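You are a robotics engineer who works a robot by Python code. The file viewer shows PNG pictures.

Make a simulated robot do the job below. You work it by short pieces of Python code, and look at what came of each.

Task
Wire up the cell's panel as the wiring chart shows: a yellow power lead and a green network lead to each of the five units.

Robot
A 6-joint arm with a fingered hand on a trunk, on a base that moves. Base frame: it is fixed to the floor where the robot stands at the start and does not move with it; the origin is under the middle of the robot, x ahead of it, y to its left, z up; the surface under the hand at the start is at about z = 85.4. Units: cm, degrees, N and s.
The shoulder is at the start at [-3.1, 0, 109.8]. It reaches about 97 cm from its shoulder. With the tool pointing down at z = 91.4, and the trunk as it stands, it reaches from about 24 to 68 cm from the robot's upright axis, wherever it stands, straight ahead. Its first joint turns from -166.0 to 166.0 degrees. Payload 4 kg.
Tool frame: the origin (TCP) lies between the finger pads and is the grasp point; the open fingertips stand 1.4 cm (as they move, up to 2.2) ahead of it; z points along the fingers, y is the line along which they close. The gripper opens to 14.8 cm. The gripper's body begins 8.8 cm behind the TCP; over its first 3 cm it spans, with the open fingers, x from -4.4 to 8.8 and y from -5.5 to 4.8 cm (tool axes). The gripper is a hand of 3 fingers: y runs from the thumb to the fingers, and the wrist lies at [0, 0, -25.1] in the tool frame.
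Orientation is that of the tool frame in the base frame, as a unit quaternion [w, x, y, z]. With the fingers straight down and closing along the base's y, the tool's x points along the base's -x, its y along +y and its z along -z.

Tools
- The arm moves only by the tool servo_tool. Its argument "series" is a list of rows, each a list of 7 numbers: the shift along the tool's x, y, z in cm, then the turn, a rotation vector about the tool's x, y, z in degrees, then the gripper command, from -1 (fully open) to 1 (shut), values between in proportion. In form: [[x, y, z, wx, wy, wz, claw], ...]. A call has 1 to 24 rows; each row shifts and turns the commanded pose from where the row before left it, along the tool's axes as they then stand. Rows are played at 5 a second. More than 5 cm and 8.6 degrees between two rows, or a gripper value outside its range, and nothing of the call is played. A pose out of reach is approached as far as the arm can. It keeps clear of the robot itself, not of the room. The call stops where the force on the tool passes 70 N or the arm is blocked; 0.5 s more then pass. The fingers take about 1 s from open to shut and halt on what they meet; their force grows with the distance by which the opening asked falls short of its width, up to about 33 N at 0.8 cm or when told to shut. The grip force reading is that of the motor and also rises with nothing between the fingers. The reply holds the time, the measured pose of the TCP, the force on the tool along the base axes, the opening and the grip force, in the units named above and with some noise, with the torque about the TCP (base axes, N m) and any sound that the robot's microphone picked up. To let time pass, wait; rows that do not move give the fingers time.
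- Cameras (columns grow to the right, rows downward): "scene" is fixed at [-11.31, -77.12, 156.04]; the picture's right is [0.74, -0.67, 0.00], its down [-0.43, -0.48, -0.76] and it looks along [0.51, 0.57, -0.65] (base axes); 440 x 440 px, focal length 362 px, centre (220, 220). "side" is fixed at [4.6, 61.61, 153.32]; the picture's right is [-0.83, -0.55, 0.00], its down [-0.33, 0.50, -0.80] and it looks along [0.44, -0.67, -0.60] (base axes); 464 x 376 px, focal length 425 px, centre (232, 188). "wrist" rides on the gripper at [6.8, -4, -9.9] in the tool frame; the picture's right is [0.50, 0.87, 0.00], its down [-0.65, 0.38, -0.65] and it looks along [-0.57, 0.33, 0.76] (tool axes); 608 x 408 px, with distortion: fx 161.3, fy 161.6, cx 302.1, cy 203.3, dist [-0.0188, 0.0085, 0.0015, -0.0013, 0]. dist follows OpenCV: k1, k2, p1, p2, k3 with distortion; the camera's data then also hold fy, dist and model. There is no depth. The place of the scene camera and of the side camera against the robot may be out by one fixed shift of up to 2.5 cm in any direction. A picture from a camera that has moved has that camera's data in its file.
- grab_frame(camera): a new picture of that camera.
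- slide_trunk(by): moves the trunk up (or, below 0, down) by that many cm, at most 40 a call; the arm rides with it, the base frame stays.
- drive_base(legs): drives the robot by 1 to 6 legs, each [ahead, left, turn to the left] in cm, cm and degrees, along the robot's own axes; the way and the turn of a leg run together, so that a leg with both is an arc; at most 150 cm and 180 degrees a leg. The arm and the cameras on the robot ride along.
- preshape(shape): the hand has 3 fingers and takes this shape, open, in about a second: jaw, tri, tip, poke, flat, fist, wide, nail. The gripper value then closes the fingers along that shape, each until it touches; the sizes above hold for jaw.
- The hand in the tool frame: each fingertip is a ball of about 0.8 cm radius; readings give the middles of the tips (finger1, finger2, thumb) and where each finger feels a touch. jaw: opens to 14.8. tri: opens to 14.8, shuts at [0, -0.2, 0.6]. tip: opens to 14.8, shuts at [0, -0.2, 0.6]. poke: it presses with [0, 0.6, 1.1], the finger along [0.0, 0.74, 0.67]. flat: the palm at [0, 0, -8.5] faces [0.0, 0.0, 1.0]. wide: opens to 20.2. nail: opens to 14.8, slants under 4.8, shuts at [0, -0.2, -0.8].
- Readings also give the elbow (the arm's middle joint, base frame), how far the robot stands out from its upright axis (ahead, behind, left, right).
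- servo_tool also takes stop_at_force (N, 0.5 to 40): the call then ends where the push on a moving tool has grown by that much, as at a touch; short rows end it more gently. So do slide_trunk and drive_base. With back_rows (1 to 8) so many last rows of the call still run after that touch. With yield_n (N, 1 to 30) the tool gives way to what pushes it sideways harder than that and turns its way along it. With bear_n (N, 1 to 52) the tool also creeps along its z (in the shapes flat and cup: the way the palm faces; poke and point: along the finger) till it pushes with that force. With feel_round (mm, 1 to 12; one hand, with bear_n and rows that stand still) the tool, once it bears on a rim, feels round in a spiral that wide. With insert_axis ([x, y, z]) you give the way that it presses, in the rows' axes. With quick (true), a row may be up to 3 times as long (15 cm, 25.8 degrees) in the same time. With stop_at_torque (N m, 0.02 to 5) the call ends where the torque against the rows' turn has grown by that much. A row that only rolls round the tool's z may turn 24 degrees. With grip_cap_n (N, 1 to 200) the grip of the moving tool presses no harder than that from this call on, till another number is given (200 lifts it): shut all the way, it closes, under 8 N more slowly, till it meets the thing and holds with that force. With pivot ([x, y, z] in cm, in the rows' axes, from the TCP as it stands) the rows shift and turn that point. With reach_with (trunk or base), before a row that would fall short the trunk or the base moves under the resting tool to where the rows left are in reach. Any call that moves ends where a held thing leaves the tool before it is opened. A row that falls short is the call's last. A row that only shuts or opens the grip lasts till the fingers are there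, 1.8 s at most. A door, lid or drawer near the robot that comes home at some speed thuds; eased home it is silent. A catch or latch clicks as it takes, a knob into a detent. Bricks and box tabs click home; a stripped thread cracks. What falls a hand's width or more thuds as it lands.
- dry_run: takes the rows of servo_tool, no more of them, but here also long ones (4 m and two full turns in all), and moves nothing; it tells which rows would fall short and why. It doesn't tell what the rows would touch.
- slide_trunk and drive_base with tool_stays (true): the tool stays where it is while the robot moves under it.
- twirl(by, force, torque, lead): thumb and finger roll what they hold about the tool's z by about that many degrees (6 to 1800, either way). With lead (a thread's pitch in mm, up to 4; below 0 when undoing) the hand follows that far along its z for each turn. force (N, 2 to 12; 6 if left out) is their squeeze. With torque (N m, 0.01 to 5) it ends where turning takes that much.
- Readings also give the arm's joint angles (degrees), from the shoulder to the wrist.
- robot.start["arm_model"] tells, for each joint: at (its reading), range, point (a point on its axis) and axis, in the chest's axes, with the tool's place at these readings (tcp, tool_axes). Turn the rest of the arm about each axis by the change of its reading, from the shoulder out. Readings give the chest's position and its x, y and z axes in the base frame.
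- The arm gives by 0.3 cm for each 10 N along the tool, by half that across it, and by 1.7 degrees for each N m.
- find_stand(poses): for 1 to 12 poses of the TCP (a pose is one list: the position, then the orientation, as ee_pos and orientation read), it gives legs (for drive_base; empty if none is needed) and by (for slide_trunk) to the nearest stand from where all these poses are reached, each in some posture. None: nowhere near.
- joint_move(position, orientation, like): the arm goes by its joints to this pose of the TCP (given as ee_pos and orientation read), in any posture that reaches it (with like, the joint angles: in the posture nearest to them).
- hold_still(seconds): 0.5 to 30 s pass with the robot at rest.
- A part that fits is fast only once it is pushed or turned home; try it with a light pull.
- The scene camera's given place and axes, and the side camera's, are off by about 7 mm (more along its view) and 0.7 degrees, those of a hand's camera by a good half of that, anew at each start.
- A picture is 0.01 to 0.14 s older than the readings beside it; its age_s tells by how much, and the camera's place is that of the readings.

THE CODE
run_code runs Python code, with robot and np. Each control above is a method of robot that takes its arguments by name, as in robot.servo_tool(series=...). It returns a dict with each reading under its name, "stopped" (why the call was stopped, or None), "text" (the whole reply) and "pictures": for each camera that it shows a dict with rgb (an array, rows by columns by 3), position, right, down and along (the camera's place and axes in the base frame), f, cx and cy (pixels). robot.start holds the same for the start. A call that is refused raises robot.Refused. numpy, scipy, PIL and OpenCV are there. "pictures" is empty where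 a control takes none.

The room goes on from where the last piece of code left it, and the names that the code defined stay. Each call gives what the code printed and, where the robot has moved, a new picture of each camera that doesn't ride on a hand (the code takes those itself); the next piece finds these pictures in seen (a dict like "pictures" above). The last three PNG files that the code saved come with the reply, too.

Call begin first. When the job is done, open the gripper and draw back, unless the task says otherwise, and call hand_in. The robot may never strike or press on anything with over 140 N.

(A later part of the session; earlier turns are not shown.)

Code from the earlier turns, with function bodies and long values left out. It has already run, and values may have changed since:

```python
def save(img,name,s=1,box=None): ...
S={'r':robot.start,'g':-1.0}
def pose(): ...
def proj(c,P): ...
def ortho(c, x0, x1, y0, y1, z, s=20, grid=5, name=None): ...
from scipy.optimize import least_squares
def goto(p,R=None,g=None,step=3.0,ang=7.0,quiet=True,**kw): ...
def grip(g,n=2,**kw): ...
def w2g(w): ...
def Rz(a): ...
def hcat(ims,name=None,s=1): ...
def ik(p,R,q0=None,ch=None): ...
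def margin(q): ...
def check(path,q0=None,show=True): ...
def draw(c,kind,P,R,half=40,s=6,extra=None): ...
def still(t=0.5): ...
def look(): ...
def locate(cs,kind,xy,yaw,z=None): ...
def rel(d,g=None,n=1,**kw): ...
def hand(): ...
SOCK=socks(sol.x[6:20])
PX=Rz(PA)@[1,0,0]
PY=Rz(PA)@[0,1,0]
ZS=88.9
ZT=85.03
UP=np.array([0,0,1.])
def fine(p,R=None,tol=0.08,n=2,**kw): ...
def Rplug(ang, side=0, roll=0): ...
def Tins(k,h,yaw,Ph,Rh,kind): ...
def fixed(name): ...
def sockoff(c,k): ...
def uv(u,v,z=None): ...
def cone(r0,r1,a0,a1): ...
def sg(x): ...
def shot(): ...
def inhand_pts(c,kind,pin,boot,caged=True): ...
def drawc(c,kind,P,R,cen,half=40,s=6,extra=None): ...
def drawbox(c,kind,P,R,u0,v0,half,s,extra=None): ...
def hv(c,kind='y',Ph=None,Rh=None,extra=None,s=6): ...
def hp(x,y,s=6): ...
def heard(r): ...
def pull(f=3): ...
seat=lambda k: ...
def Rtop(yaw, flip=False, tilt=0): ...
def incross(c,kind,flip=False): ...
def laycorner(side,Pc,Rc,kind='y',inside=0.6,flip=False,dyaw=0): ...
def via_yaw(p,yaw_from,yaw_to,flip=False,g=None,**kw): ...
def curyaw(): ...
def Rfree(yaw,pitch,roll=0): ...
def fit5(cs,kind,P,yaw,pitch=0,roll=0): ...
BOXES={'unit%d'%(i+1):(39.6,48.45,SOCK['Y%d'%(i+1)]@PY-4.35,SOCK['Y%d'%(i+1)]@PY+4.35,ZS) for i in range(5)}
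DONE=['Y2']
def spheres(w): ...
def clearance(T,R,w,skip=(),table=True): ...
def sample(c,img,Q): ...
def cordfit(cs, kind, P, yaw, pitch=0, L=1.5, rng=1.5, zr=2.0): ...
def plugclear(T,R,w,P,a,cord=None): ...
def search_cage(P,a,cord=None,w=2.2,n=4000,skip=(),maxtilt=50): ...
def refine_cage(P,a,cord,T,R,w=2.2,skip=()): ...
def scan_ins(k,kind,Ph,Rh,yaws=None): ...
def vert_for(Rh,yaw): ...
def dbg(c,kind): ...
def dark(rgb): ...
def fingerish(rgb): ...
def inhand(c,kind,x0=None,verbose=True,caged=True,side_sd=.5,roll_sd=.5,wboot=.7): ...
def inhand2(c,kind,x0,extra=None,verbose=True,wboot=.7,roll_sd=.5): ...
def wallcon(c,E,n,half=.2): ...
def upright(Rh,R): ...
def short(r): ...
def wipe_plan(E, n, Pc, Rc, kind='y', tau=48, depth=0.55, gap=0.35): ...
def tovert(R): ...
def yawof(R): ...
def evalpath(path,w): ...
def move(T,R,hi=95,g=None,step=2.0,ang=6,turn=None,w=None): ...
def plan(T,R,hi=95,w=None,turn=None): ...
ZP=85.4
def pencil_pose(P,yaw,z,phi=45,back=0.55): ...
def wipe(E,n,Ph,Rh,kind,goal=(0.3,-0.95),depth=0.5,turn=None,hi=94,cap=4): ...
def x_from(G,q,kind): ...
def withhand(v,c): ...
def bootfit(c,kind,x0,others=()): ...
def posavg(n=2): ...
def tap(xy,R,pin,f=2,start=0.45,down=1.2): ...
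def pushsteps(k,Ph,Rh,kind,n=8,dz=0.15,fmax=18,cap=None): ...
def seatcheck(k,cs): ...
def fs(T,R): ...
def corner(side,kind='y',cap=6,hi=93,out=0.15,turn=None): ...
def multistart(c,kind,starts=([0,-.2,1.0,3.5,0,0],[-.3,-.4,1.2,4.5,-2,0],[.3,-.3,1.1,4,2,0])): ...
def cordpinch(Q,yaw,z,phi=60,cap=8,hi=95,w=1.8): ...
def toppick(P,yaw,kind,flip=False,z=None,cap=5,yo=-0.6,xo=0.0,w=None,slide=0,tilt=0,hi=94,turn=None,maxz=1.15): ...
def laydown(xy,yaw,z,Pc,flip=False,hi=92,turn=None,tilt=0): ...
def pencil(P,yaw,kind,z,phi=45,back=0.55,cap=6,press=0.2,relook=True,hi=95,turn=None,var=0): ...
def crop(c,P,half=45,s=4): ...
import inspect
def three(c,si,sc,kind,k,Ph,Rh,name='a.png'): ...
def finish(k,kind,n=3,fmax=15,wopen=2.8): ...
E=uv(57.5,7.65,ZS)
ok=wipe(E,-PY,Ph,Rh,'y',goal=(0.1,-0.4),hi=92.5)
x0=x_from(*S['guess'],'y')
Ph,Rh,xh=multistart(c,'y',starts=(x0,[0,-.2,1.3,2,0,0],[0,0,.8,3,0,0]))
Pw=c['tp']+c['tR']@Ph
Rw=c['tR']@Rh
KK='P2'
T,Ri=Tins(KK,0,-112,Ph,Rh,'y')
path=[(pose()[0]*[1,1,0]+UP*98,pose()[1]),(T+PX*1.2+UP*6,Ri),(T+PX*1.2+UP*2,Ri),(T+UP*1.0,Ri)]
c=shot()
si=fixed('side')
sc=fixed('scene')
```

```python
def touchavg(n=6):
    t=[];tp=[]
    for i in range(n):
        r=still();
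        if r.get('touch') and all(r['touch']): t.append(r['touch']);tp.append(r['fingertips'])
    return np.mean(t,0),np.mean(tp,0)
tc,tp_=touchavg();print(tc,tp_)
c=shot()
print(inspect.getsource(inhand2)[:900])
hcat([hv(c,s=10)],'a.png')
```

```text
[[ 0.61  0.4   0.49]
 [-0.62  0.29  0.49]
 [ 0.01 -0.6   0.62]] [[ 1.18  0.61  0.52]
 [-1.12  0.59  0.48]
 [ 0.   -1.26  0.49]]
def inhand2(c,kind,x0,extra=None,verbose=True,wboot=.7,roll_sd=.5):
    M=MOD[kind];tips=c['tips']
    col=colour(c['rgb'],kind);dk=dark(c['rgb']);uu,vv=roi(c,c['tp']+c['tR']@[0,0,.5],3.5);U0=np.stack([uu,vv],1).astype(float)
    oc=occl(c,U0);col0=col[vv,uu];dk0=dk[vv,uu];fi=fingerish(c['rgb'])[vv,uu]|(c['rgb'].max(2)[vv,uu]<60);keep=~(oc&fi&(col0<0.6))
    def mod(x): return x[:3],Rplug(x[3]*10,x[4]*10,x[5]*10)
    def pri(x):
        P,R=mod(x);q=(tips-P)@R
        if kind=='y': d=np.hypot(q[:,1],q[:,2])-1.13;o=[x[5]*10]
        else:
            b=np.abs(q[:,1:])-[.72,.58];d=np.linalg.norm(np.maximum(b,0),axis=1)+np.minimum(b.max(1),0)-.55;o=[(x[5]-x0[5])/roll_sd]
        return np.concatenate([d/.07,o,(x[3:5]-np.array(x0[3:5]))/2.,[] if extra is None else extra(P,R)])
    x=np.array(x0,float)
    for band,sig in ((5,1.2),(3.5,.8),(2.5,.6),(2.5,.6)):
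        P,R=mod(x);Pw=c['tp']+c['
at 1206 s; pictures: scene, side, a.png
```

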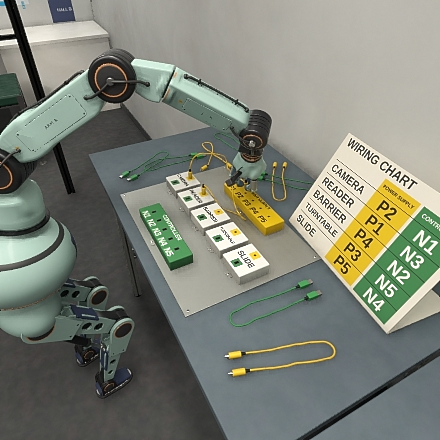

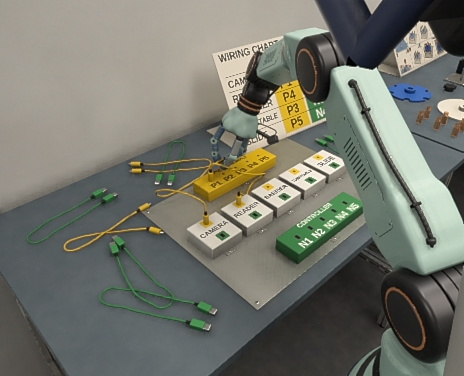

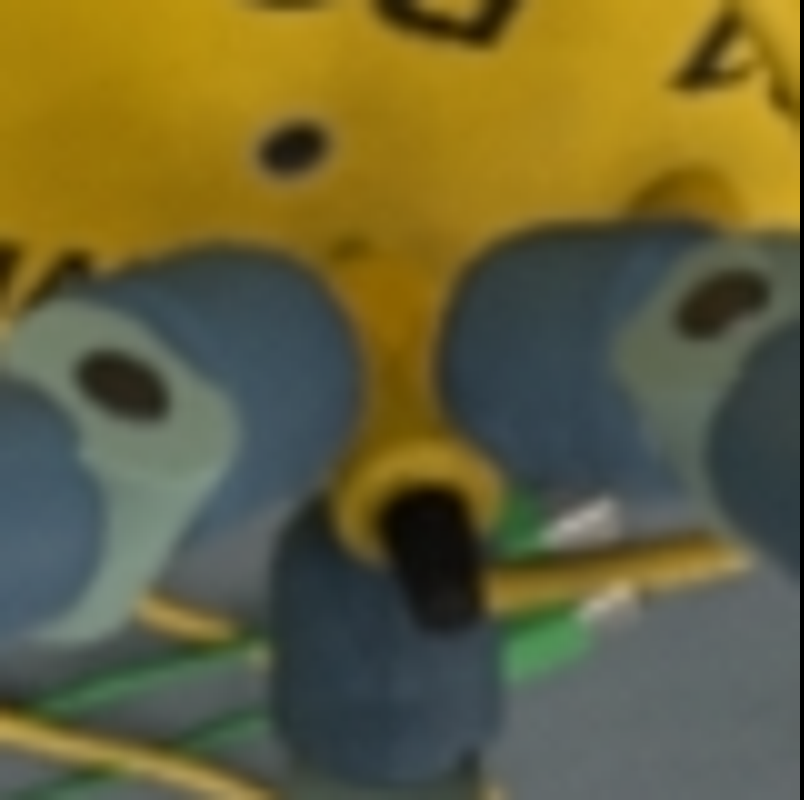

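```python
def ptfit(c,pts,tc=None,x0=(0,-.1,.9,2,0),rad=0.58):
    # pts: list of (position along the plug's axis, pixel, sd)
    W=lambda q:c['tp']+c['tR']@q
    def f(x):
        a=Rplug(x[3]*10,x[4]*10)[:,0];o=[(proj(c,W(x[:3]+s*a))[0]-p)/sd for s,p,sd in pts]
        if tc is not None: o.append([(np.linalg.norm(np.cross(t-x[:3],a))-rad)/.05 for t in tc])
        else: o.append([(np.linalg.norm(np.cross(t-x[:3],a))-1.16)/.07 for t in c['tips']])
        return np.concatenate(o)
    s=least_squares(f,x0);x=s.x;R=Rplug(x[3]*10,x[4]*10);print('ptfit',x*[1,1,1,10,10],'res',s.fun,'tip',x[:3]+2.2*R[:,0]);return x[:3],R,np.r_[x,0]
Ph,Rh,xh=ptfit(c,[(2.2,hp(350,260,10),.8),(-1.3,hp(418,510,10),.5),(-2.3,hp(447,603,10),.8)],tc)
hv(c,'y',Ph,Rh,s=8).save('a.png')
```

```text
ptfit [-0.05 -0.08  1.08 10.8  -3.  ] res [ 0.48 -0.19  1.05 -0.12  0.19 -0.26  2.79  1.28  0.41] tip [-0.17 -0.49  3.24]
at 1206 s; pictures: a.png
```

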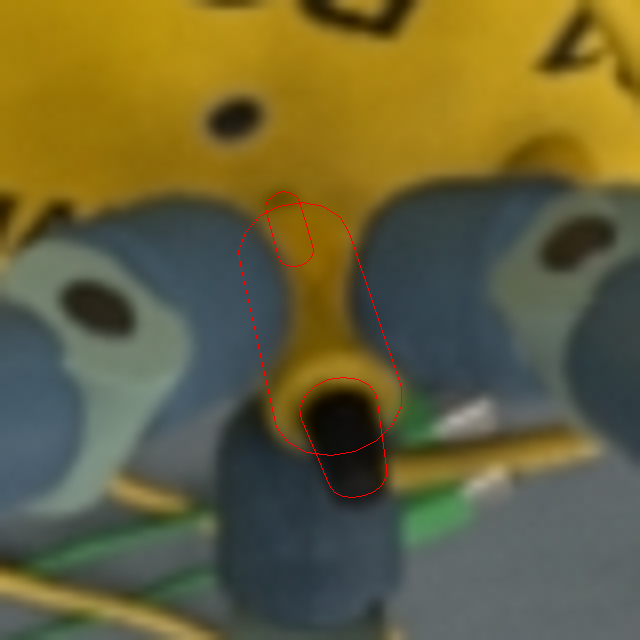

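```python
pin=Ph+2.2*Rh[:,0];Ri=upright(Rh,pose()[1]);T=SOCK[KK]-Ri@pin
goto(T+UP*0.8,Ri,step=.5,ang=3);still();c=shot();so=sockoff(c,KK);print('sockoff',so)
ims=[hv(c,'y',Ph,Rh,extra=[SOCK[KK]],s=6)]
dz=tap(SOCK[KK][:2],Ri,pin,f=2,start=0.6,down=1.1)
c=shot();si=fixed('side');sc=fixed('scene');hand();three(c,si,sc,'y',KK,Ph,Rh);ims[0].save('b.png')
```

```text
sockoff [ 0.05 -0.11  0.  ]
tap at [0. 0.] -> tip off [-0.01 -0.08 -0.34] F [ 0.44  0.35 -0.4 ] stopped
tips [[1.18, 0.6, 0.51], [-1.12, 0.59, 0.48], [0.0, -1.26, 0.49]] w 1.22 gf 4.6 F [0.51, 0.23, -0.4] {'touch': [[0.66, 0.41, 0.5], [-0.68, 0.32, 0.44], [0.05, -0.58, 0.63]]} None
at 1215 s; pictures: scene, side, a.png, b.png
```

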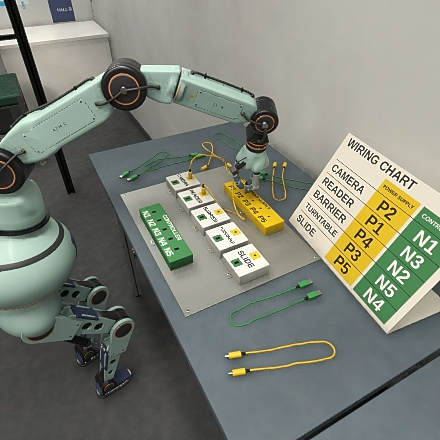

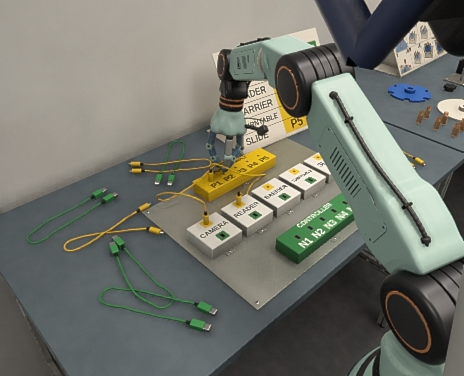

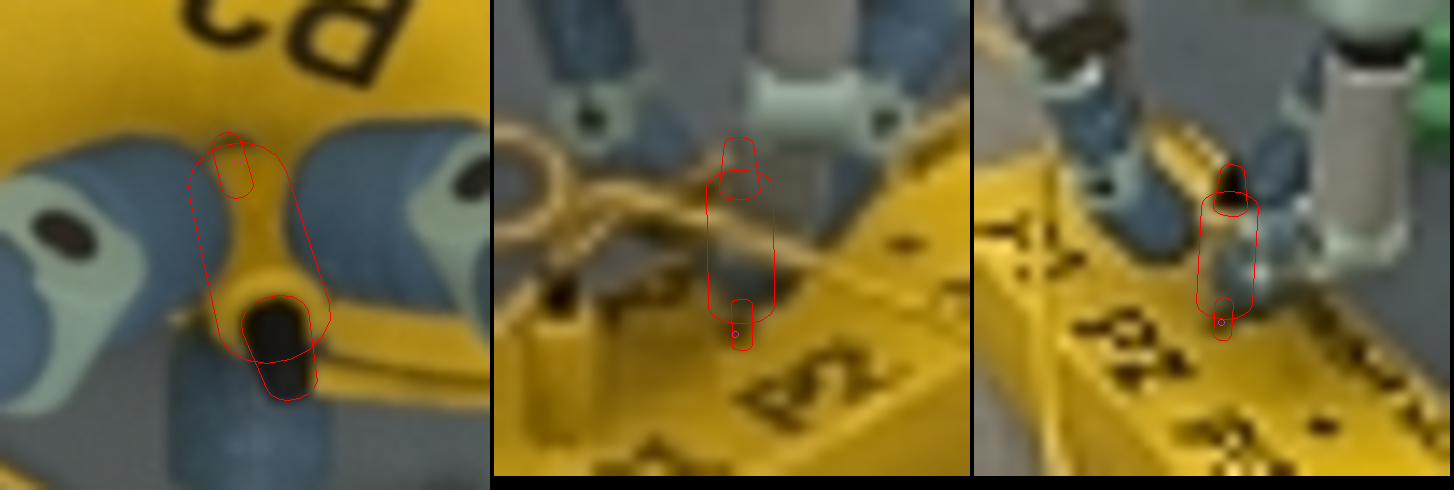

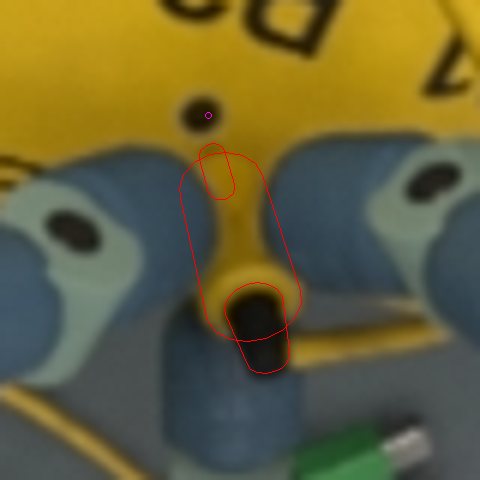

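```python
h=pushsteps(KK,Ph,Rh,'y',n=7,dz=.2,fmax=15,cap=10)
c=shot();si=fixed('side');sc=fixed('scene');hand();three(c,si,sc,'y',KK,Ph,Rh)
```

```text
tip [-0.14 -0.22 -0.16] F [0.67 0.5  2.17] gf 10.2 tips [ 1.03  0.53  0.58 -1.12  0.53  0.51 -0.05 -1.07  0.5 ] []
tip [-0.08 -0.18 -0.31] F [1.04 0.4  4.33] gf 10.4 tips [ 1.03  0.53  0.58 -1.12  0.53  0.51 -0.05 -1.07  0.5 ] []
tip [-0.09 -0.21 -0.43] F [0.25 0.19 5.74] gf 9.4 tips [ 1.03  0.53  0.58 -1.12  0.53  0.51 -0.05 -1.07  0.5 ] []
tip [-0.09 -0.16 -0.65] F [0.07 0.01 7.45] gf 10.2 tips [ 1.03  0.53  0.58 -1.12  0.53  0.51 -0.05 -1.07  0.5 ] []
tip [-0.14 -0.13 -0.59] F [-0.26 -0.04  9.89] gf 10.2 tips [ 1.11  0.65  0.58 -1.12  0.53  0.51 -0.05 -1.07  0.5 ] []
tip [-0.22 -0.13 -0.92] F [1.43 0.52 9.36] gf 10.4 tips [ 1.11  0.65  0.58 -1.12  0.53  0.51 -0.05 -1.07  0.5 ] []
tip [-0.03 -0.2  -1.12] F [ 0.81  1.15 11.15] gf 9.9 tips [ 1.11  0.65  0.58 -1.12  0.53  0.51 -0.05 -1.07  0.5 ] ['heard: snap']
tips [[1.11, 0.65, 0.58], [-1.12, 0.53, 0.51], [-0.05, -1.07, 0.5]] w 1.07 gf 9.9 F [1.07, 0.91, 11.15] {'touch': [[0.66, 0.44, 0.53], [-0.66, 0.26, 0.5], [-0.04, -0.48, 0.55]]} None
at 1222 s; pictures: scene, side, a.png
```

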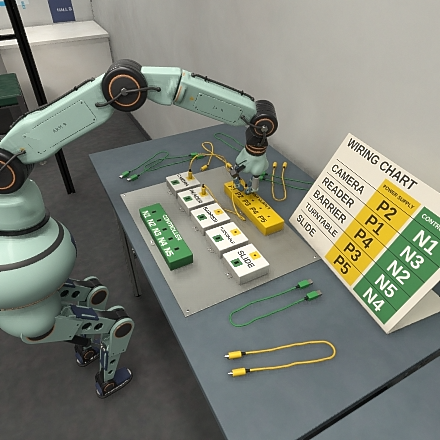

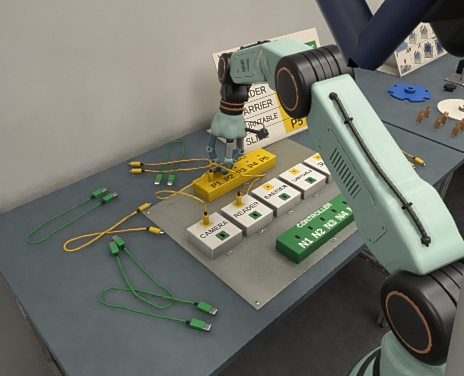

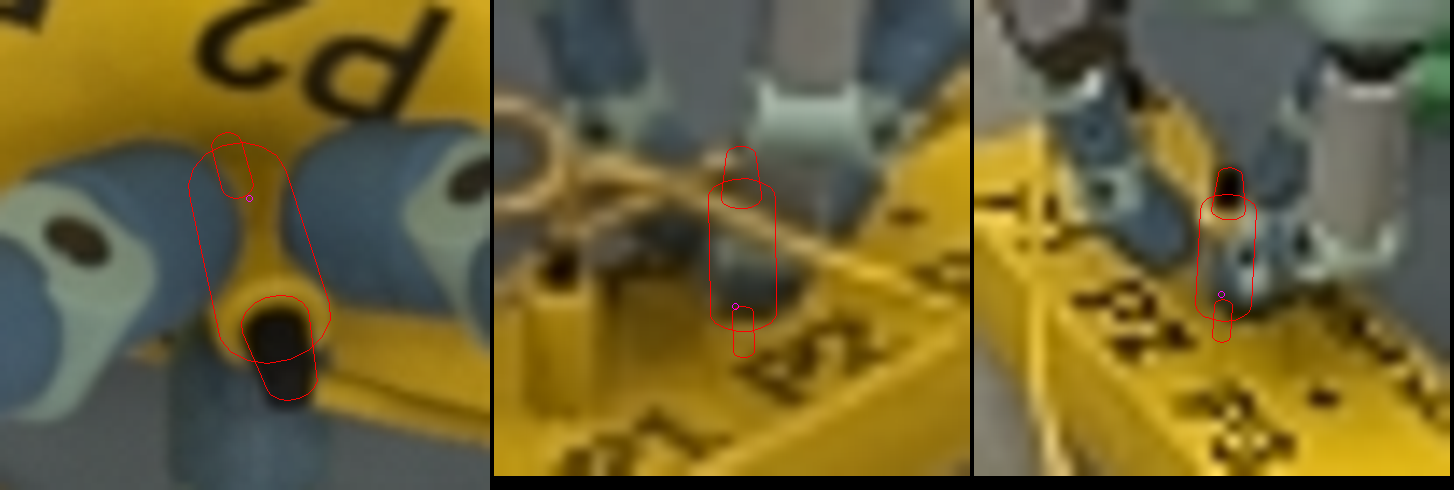

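```python
def lightpull(f=2.0,n=8):
    for i in range(n):
        F=S['r']['mean force'][2] if 'mean force' in S['r'] else S['r']['contact_force'][2]
        if F<-f: break
        r=rel(UP*(0.1+max(0,F)*0.025));h=heard(r);r=still();h+=heard(r)
        if h: print('HEARD',h)
    print('pull F',S['r']['mean force'],'after',i,'steps')
def finish(k,kind,n=3,fmax=15,wopen=2.8):
    pushsteps(k,Ph,Rh,kind,n=n,dz=.18,fmax=fmax);lightpull()
    rel(-UP*.1);grip(w2g(wopen),3);R=pose()[1];rel(-R[:,2]*1.0+UP*1.5,None,2);rel(UP*2.5,None,2);still();c=shot();si=fixed('side');sc=fixed('scene')
    hcat(seatcheck(k,[c,si,sc]),'a.png');DONE.append(k);return c,si,sc
c,si,sc=finish(KK,'y')
hcat([ortho(si,30,90,-25,35,ZT+.5,12),ortho(sc,30,90,-45,15,ZT+.5,12)],'b.png')
```

```text
tip [ 0.   -0.21 -1.17] F [ 0.09  0.73 14.52] gf 10.2 tips [ 1.11  0.65  0.58 -1.08  0.51  0.5   0.05 -0.99  0.4 ] []
tip [-0.03 -0.15 -1.15] F [ 0.11  1.59 16.68] gf 10.0 tips [ 1.11  0.65  0.58 -1.08  0.51  0.5   0.05 -0.99  0.4 ] []
pull F [0.35, 0.16, -2.32] after 4 steps
at 1232 s; pictures: scene, side, a.png, b.png
```

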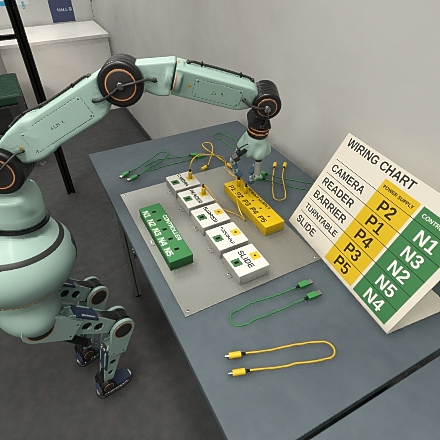

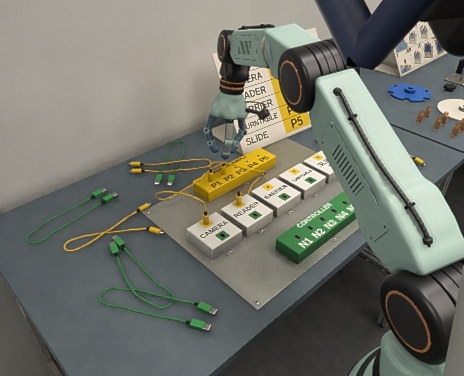

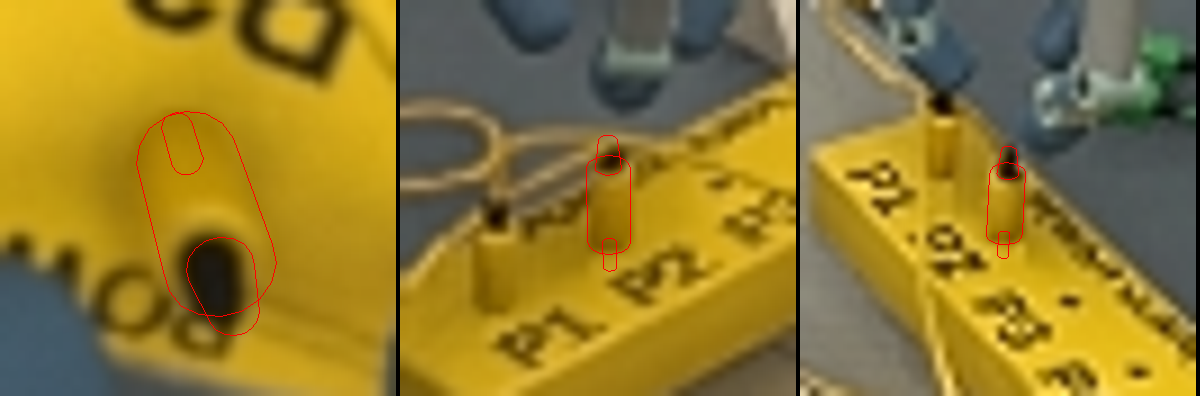

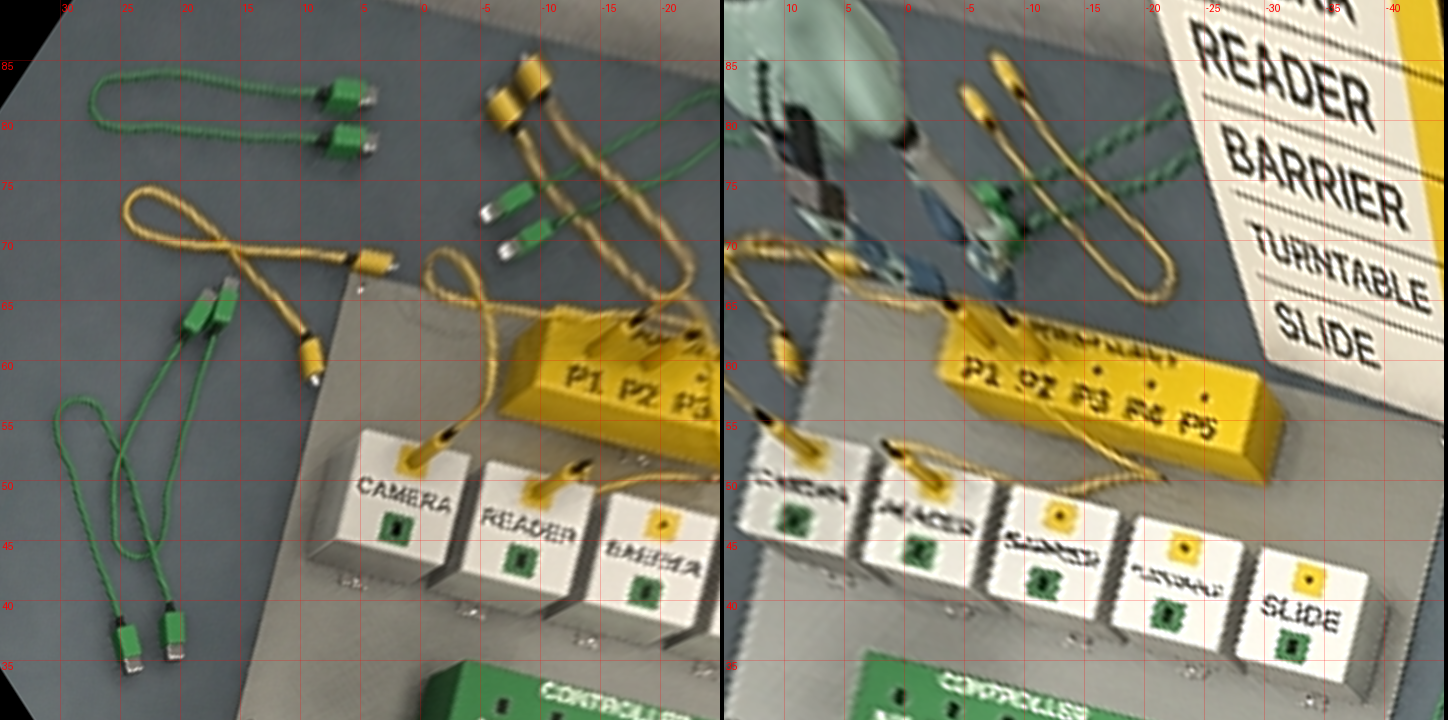

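```python
move([60,8,101],Rtop(150),hi=102,g=w2g(12),w=12);c=look();si=fixed('side')
PA_,ya=locate([c,si],'y',(68,3.7),-95,ZT);PB_,yb=locate([c,si],'y',(60,9.2),190,ZT)
print([(p@PX,p@PY) for p in (PA_,PB_)])
hcat([ortho(c,48,80,-10,28,ZT+.4,22,grid=5)],'a.png')
```

```text
plug [67.91  4.35 85.63] yaw -98.9 rms 0.222
plug [60.    9.28 85.63] yaw 191.6 rms 0.243
[(np.float64(64.73590390913043), np.float64(20.985137209276647)), (np.float64(55.8541092020799), np.float64(23.809649987491362))]
at 1237 s; pictures: scene, side, a.png
```

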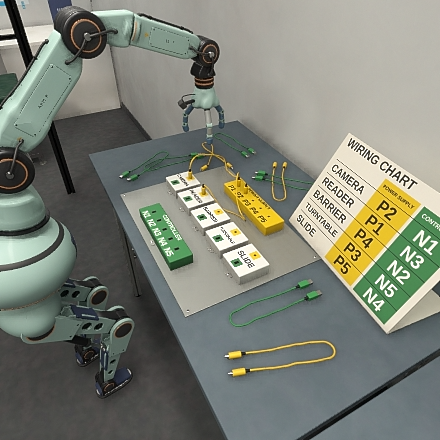

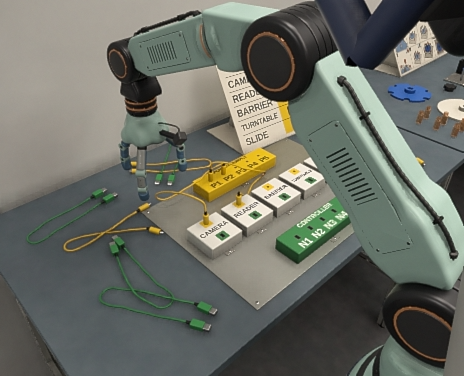

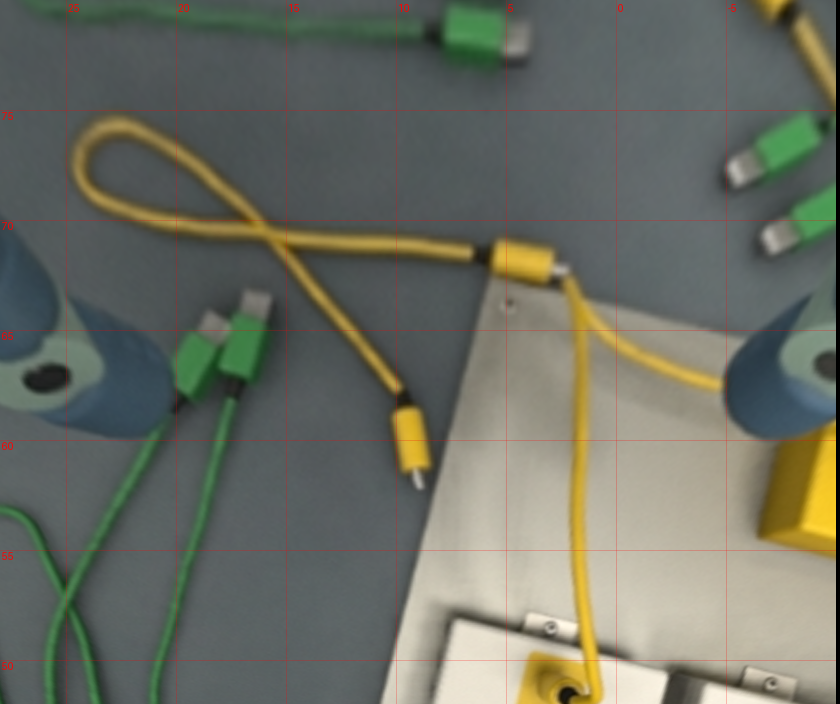

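```python
print([l for l in S['r']['text'].split('\n') if 'ahead' in l])
T,R=pencil_pose([67.9,4.3,86],-98,ZP);print(plan(T+UP*5,R,98,w=5.5)[1])
move(T+UP*6,R,98,g=w2g(5.5),w=5.5);c2=look()
P5,R5,a5=fit5([c,c2,si],'y',np.array([67.8,4.35,85.9]),-98)
hcat([draw(c2,'y',P5,R5,45,6),draw(c,'y',P5,R5,30,9)],'a.png')
```

```text
[]
{'m': np.float64(26.559357723708686), 'j6': np.float64(69.04929281499535), 'cl': 4.14, 'ang': np.float64(49.637702056605775), 'q': array([ -4.51,  57.84,   0.  ,  43.45, -44.73,  83.91, -66.45])}
fit [68.16  4.24 85.48] uv [65.   20.95] [-95.91   8.21] rms 0.205
at 1241 s; pictures: scene, side, a.png
```

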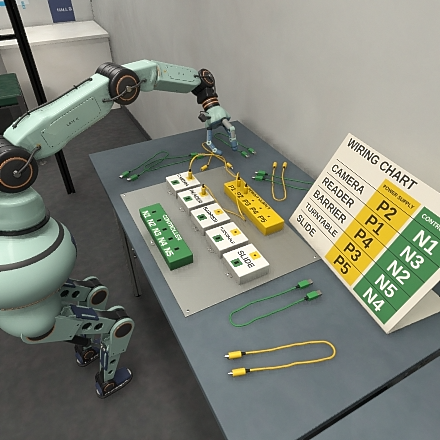

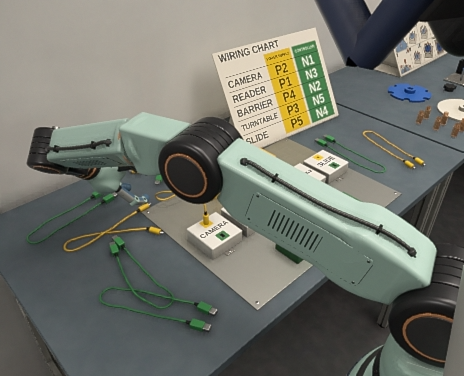

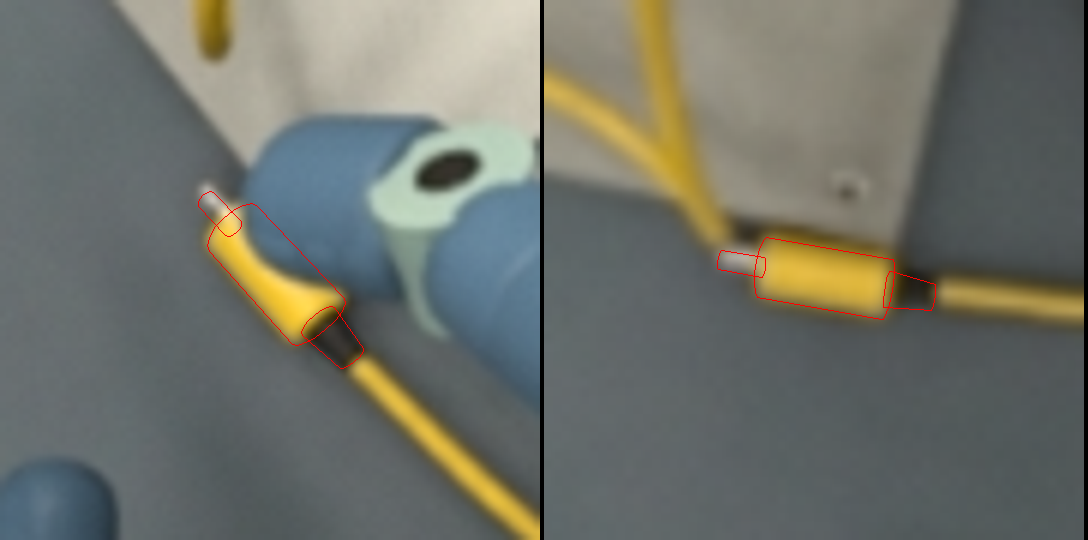

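```python
print(S['r']['text'])
c3=cordpinch([68.6,8.2],-95,ZT,phi=55,hi=91)
rel(UP*0.3);r=rel([0.3,4.2,0],None,5,stop_at_force=4);hand();rel(-UP*.25);grip(w2g(3),3);rel(UP*5,w2g(5.5),3);c2=look()
P,yaw=locate([c2],'y',(68.4,8.4),-96,ZT)
hcat([draw(c2,'y',P,Rz(yaw),60,4),ortho(c2,55,80,-2,28,ZT+.4,19)],'a.png')
```

```text
time: 1240.7
ee_pos: [68.09, 4.85, 92.88]
orientation: [-0.029, 0.065, 0.921, -0.383]
contact_force: [0.3, -0.1, 0.0]
mean force: [0.45, 0.57, -0.11]
torque: [0.01, -0.01, 0.0]
grip_width: 5.63
gripper_force: 0.0
shape: tip
fingertips: [[3.07, 1.89, 0.6], [-3.06, 1.84, 0.55], [0.03, -3.64, 0.59]]
joint angles: [-4.6, 57.3, 0.0, 43.2, -44.8, 84.8, -66.9]
elbow: [37.04, 19.69, 118.58]
trunk travel left (down, up): [-22.9, 8.8]
robot x, y, heading: [4.65, 17.12, 0.2]
stands out: [71.3, 30.1, 35.4, 26.0]
chest position: [-1.96, 17.06, 108.12]
chest axes: [[0.986, 0.0, -0.1668], [0.0, 1.0, 0.0], [0.1668, 0.0, 0.986]]
down [1.07 1.05 2.4 ] [[1.07, 1.1, 1.49], [-1.1, 1.12, 1.41], None]
tips [[0.61, 0.39, 0.67], [-0.69, 0.16, 0.75], [-0.03, -0.48, 0.67]] w 0.0 gf 8.5 F [-0.07, 0.28, 3.01] {'touch': [[0.38, 0.35, 1.11], None, None]} None
tips [[0.61, 0.39, 0.67], [-0.57, 0.26, 0.74], [0.04, -0.38, 0.75]] w 0.0 gf 7.8 F [0.4, -0.4, -0.2] {} None
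plug [67.05  8.65 85.63] yaw -152.1 rms 0.215
at 1258 s; pictures: scene, side, a.png
```

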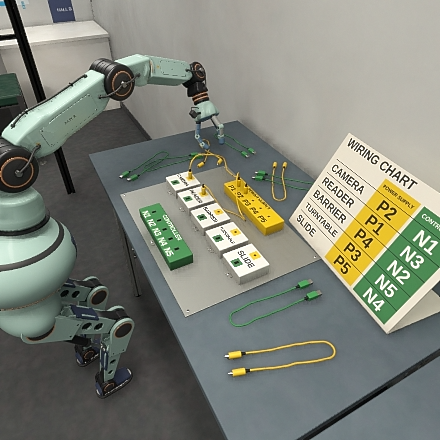

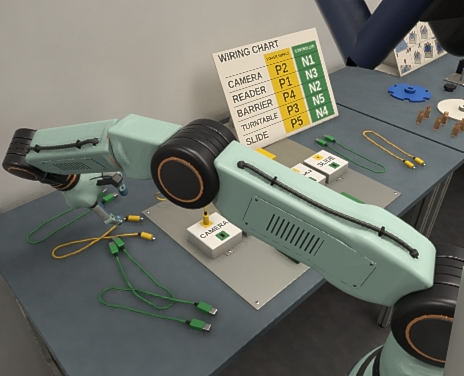

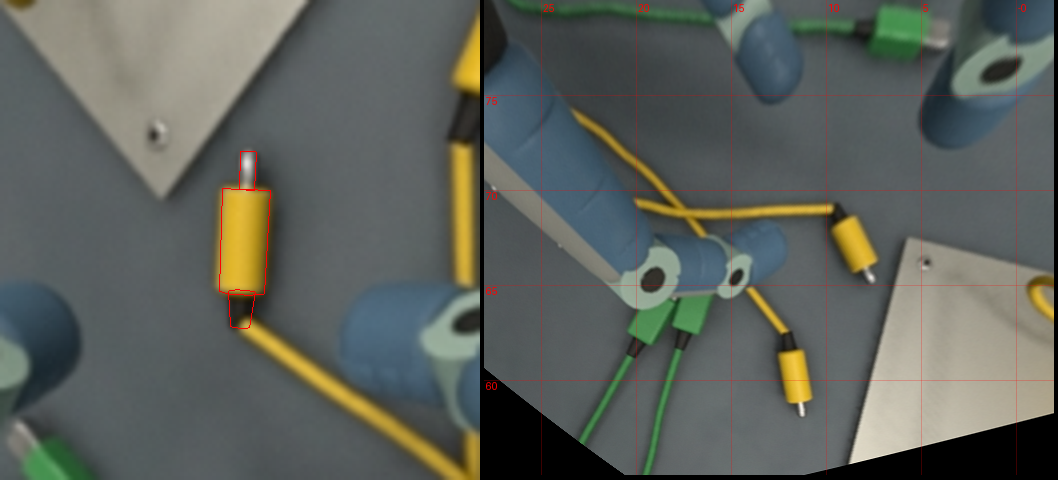

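```python
print([j['range'] for j in robot.start['arm_model']['joints']] if 'joints' in robot.start['arm_model'] else robot.start['arm_model'])
def qof(T,R):
    b=S['r']['robot x, y, heading'];best=None
    for q7 in (-120,0,120):
        q,e=ik(T,R,[-np.degrees(np.arctan2(T[1]-b[1],T[0]-b[0]+3))+b[2],35,0,80,0,55,q7]);q[6]=(q[6]+180)%360-180
        if best is None or e<best[1]-1e-3: best=(q,e)
    return np.round(best[0]),round(best[1],2),round(margin(best[0]))
for y in (-170,-152,-130,-110,-80,28,100): print(y,qof(np.array([67,8.6,86.5]),Rtop(y)))
```

```text
{'at': [4.62, 6.25, 0.0, 84.57, 0.72, 80.31, -94.69], 'range': [[-164.0, 164.0], [-84.0, 118.0], [0.0, 0.0], [2.0, 147.0], [-164.0, 164.0], [-115.0, 115.0], [-172.0, 172.0]], 'point': [[3.0, 0.0, -16.75], [3.0, 0.0, 0.0], [4.22, -0.1, 11.17], [10.83, -0.63, 36.8], [21.9, -1.53, 40.45], [45.33, -3.42, 40.11], [46.41, -3.42, 33.2]], 'axis': [[0.0, 0.0, -1.0], [0.0805, 0.9968, 0.0], [0.0, 0.0, 0.0], [0.0805, 0.9968, 0.0], [0.9967, -0.0805, -0.0143], [0.0807, 0.9967, 0.0127], [0.1547, 0.0, -0.988]], 'slides': [False, False, False, False, False, False, False], 'tcp': [49.2, -3.42, 15.34], 'tool_axes': [[-0.988, 0.0, -0.1547], [0.0, 1.0, 0.0], [0.1547, 0.0, -0.988]]}
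-170 (array([   7.,   49.,    0.,   58.,    1.,   63., -108.]), np.float64(0.0), 52)
-152 (array([   7.,   49.,    0.,   58.,    1.,   63., -126.]), np.float64(0.0), 46)
-130 (array([   7.,   49.,    0.,   58.,    1.,   63., -148.]), np.float64(0.0), 24)
-110 (array([   7.,   49.,    0.,   58.,    1.,   63., -168.]), np.float64(0.0), 4)
-80 (array([  7.,  49.,   0.,  58.,   1.,  63., 162.]), np.float64(0.0), 10)
28 (array([ 7., 49.,  0., 58.,  1., 63., 54.]), np.float64(0.0), 52)
100 (array([  7.,  49.,   0.,  58.,   1.,  63., -18.]), np.float64(0.0), 52)
at 1258 s; pictures: none, as the robot has not moved
```

```python
for xy,y in (((66.5,9),-112),((66,9),-120),((67,8.6),-152),((58,17),-112),((54,14),-100)):
    T,R=pencil_pose([xy[0],xy[1],86],y,ZT);print(xy,y,qof(T,R),qof(T+UP*6,R))
for y in (-115,-105,-95): print(y,qof(np.array([66.5,9,86.5]),Rtop(y)))
```

```text
(66.5, 9) -112 (array([ -7.,  77.,   0.,  12., -41., 103., -62.]), np.float64(0.39), 10) (array([ -7.,  73.,   0.,  12., -41., 106., -66.]), np.float64(0.38), 9)
(66, 9) -120 (array([ -6.,  77.,   0.,  12., -38., 105., -57.]), np.float64(1.47), 10) (array([ -6.,  72.,   0.,  12., -39., 109., -60.]), np.float64(1.48), 6)
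(67, 8.6) -152 (array([ -1.,  75.,   0.,  12., -23., 109., -33.]), np.float64(6.71), 6) (array([ -1.,  70.,   0.,  12., -25., 113., -35.]), np.float64(6.85), 2)
(58, 17) -112 (array([-15.,  55.,   0.,  60., -37.,  88., -40.]), np.float64(0.0), 27) (array([-15.,  50.,   0.,  60., -37.,  92., -43.]), np.float64(0.0), 23)
(54, 14) -100 (array([-15.,  43.,   0.,  85., -45.,  72., -39.]), np.float64(0.0), 43) (array([-15.,  38.,   0.,  85., -44.,  77., -43.]), np.float64(0.0), 38)
-115 (array([   7.,   48.,    0.,   60.,    1.,   62., -163.]), np.float64(0.0), 9)
-105 (array([   7.,   48.,    0.,   60.,    1.,   62., -173.]), np.float64(0.0), -1)
-95 (array([  7.,  48.,   0.,  60.,   1.,  62., 177.]), np.float64(0.0), -5)
at 1258 s; pictures: none, as the robot has not moved
```

```python
ok=toppick(P,yaw,'y',z=ZT,hi=92);print(ok)
if ok:
    c=shot();Pc,Rc=incross(c,'y');im=hv(c,'y',Pc,Rc,s=5)
    laydown((53,14.5),-112,ZT,Pc,hi=91);c=look();si=fixed('side')
    hcat([im,ortho(si,35,85,-10,35,ZT+.4,13)],'a.png')
```

```text
down [1.01 0.89 0.95] None
tips [[1.23, 0.75, 0.45], [-1.38, 0.82, 0.53], [0.02, -1.65, 0.61]] w 1.66 gf 3.5 F [-0.07, 0.18, -0.33] {'touch': [[1.17, 0.23, 0.74], [-1.03, 0.33, 0.69], [0.0, -1.04, 0.73]]} None
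True
cross [ 0.24 -0.55  0.58 -7.76  6.52] rms 0.177
laid: tips [0.9  0.9  0.81] [[1.1, 0.1, 0.76], [-0.91, 0.25, 0.7], [0.03, -1.16, 0.79]]
at 1279 s; pictures: scene, side, a.png
```

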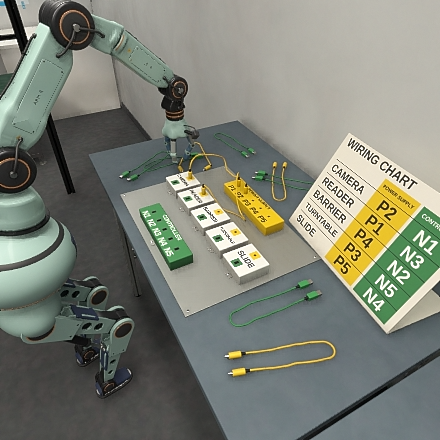

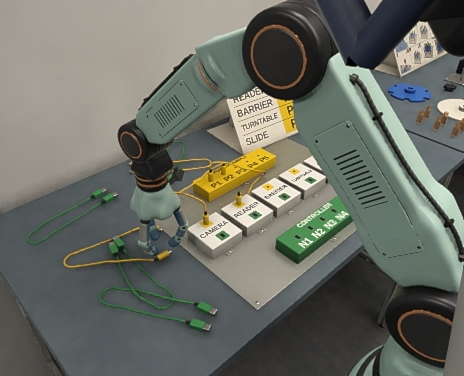

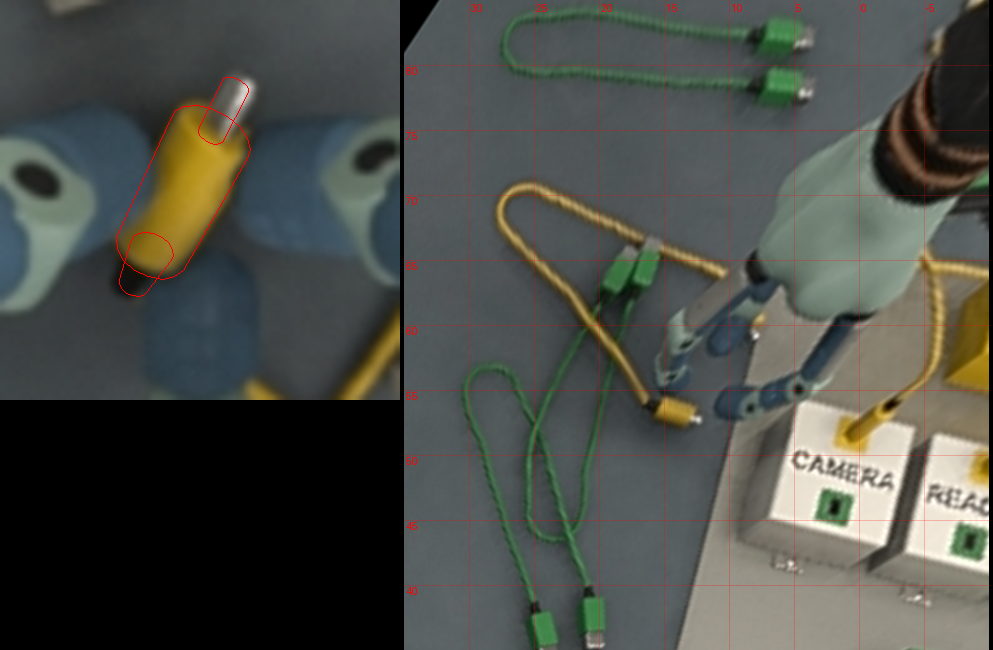

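```python
P,yaw=locate([c,si],'y',(53.2,14.6),-110,ZT)
ok=pencil(P,yaw,'y',ZT,hi=92);print(ok)
if ok:
    ok=corner('L');print(ok)
    if ok: Ph,Rh,xh=multistart(S['c'],'y');hcat(S['ims']+[hv(S['c'],'y',Ph,Rh,s=4)],'b.png')
```

```text
plug [53.17 14.54 85.63] yaw -108.1 rms 0.191
clear [(3.47, 'panel', 'f3.0tip'), (5.16, 'unit1', 'f3.0tip')]
plug [53.32 14.46 85.63] yaw -108.2 rms 0.118
down [0.79 0.77 2.5 ] [[1.06, 1.07, 1.46], [-1.0, 1.08, 1.55], None]
tips [[1.02, 0.55, 0.45], [-1.11, 0.59, 0.55], [-0.06, -0.42, 0.48]] w 0.71 gf 6.6 F [0.29, 0.13, -0.18] {'touch': [[0.61, 0.63, 0.73], [-0.56, 0.66, 0.78], None]} None
True
clear [(0.39, 'unit1', 'f2.0tip'), (2.64, 'panel', 'f1.0tip')]
on corner [-0.23 -0.08  1.11]
sunk [0.38 0.5  1.6 ] [None, None, [-0.03, -0.83, 0.96]] [-1.4, 2.6, 10.8] None
tips [[1.28, 0.56, 0.52], [-1.23, 0.57, 0.47], [0.06, -1.12, 0.38]] w 1.52 gf 5.2 F [0.44, 1.04, 6.46] {'touch': [[0.55, 0.64, 0.48], [-0.52, 0.56, 0.47], [-0.06, -1.03, 1.07]]} None
tips [[1.25, 0.57, 0.53], [-1.22, 0.56, 0.44], [0.04, -0.97, 0.46]] w 1.28 gf 6.0 F [0.15, 0.07, -0.14] {'touch': [[0.57, 0.56, 0.46], [-0.56, 0.63, 0.43], [0.04, -0.47, 0.77]]} None
True
in hand [ 0.02 -0.19  1.28 37.89  1.67 -0.01] rms 0.135 pri [ 1.94  1.17 -0.18 -0.01  0.14  0.08] tip [ 0.09 -1.54  3.01]
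at 1308 s; pictures: scene, side, a.png, b.png
```

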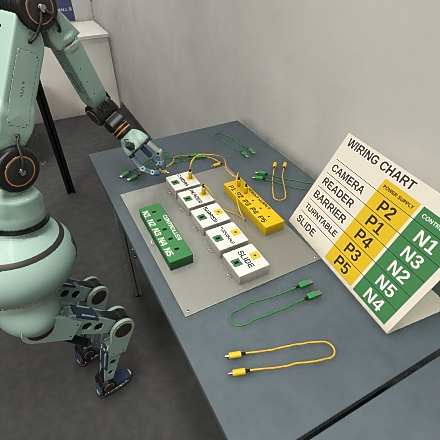

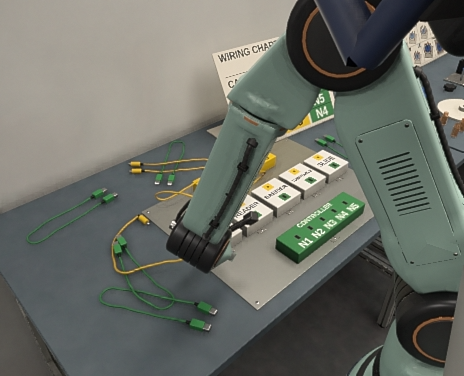

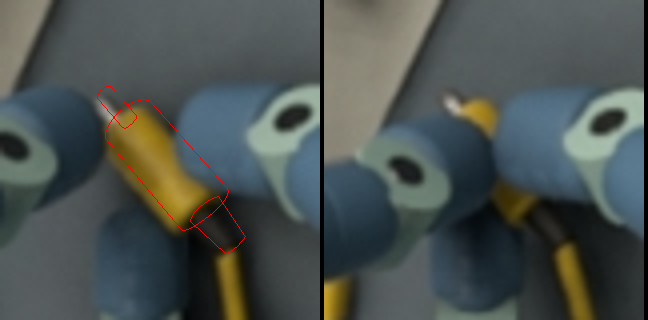

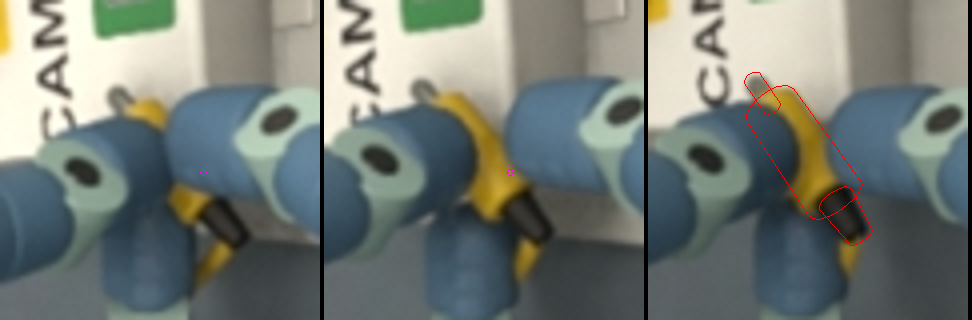

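```python
def dowipe(E,n,goal=(0.1,-0.45),kind='y',hi=93,turn=None):
    global Ph,Rh,xh,c
    ok=wipe(E,n,Ph,Rh,kind,goal=goal,hi=hi,turn=turn)
    if not ok: hcat(S['ims'],'a.png');return False
    rel(-n*1.8+UP*.7,None,3);grip(1,1,grip_cap_n=5);still();c=shot();hand()
    x0=x_from(*S['guess'],kind)
    Ph,Rh,xh=multistart(c,kind,starts=(x0,[0,-.2,1.3,2,0,0],[0,0,.8,3,0,0],[0,0,2.3,1,0,0]))
    hcat(S['ims']+[hv(S['c'],s=4),hv(c,kind,Ph,Rh,s=6),hv(c,s=6)],'a.png');return True
dowipe(uv(42.5,BOXES['unit1'][3],ZS),-PY)
```

```text
wipe dist 1.09 [(1.19, 'unit1', 'f3.0tip'), (3.63, 'Y1', 'f3.1')]
tips [[1.25, 0.57, 0.53], [-1.31, 0.49, 0.54], [0.02, -1.02, 0.41]] w 1.14 gf 4.3 F [0.19, 0.57, 0.38] {'touch': [[0.59, 0.48, 0.52], [-0.66, 0.48, 0.44], None]} None
tips [[1.24, 0.45, 0.47], [-1.15, 0.49, 0.5], [-0.01, -0.93, 0.39]] w 1.16 gf 5.1 F [0.01, -0.34, -0.51] {'touch': [[0.69, 0.54, 0.47], [-0.62, 0.5, 0.55], [0.04, -0.27, 0.54]]} None
in hand [ 0.06 -0.03  1.34 20.5   0.75  0.  ] rms 0.141 pri [1.03 1.18 0.67 0.   0.03 0.04] tip [ 0.09 -0.8   3.4 ]
at 1322 s; pictures: scene, side, a.png
```

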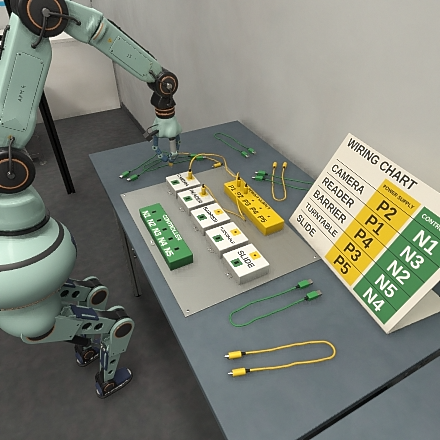

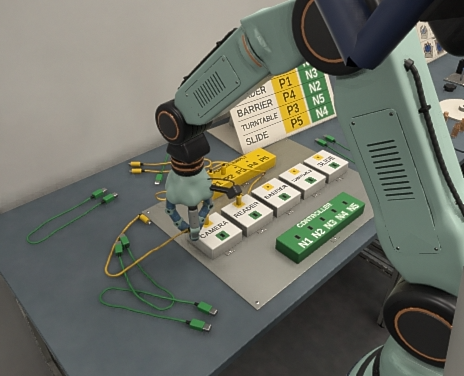

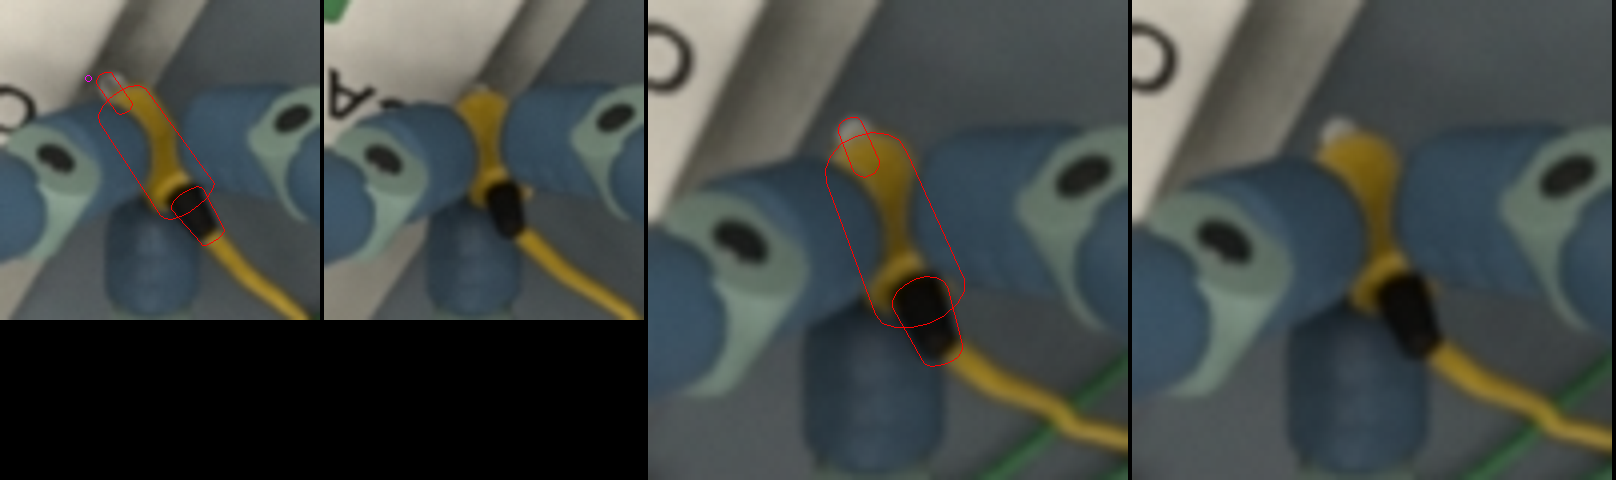

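```python
KK='P3'
for y in (-140,-125,-110,-95,-80):
    T,Ri=Tins(KK,-.9,y,Ph,Rh,'y');print(y,clearance(T,Ri,1.1),qof(T,Ri))
R0=pose()[1]
goto([50,15,108],R0,step=2);goto([60,5,108],R0,step=2);c=look();si=fixed('side');hand()
save(si['rgb'],'a.png',2)
```

```text
-140 [(0.73, 'psu', 'f3.0tip'), (1.67, 'P2', 'f1.0')] (array([ 42.,  43.,   0.,  69.,  31.,  61., -97.]), np.float64(0.0), 54)
-125 [(0.73, 'psu', 'f3.0tip'), (2.12, 'P2', 'f1.0')] (array([  43.,   47.,    0.,   61.,   29.,   70., -109.]), np.float64(0.0), 45)
-110 [(0.73, 'psu', 'f3.0tip'), (2.51, 'P2', 'f1.0tip')] (array([  42.,   52.,    0.,   51.,   26.,   79., -119.]), np.float64(0.0), 36)
-95 [(0.73, 'psu', 'f3.0tip'), (2.45, 'P2', 'f2.0tip')] (array([  41.,   58.,    0.,   38.,   23.,   88., -130.]), np.float64(0.0), 27)
-80 [(0.73, 'psu', 'f3.0tip'), (2.02, 'P2', 'f2.0')] (array([  40.,   69.,    0.,   17.,   20.,  102., -139.]), np.float64(0.0), 13)
tips [[1.11, 0.45, 0.44], [-1.15, 0.49, 0.5], [-0.01, -0.93, 0.39]] w 1.08 gf 5.1 F [0.17, 0.13, -0.08] {'touch': [[0.58, 0.56, 0.52], [-0.54, 0.56, 0.53], [0.02, -0.19, 0.55]]} None
at 1327 s; pictures: scene, side, a.png
```

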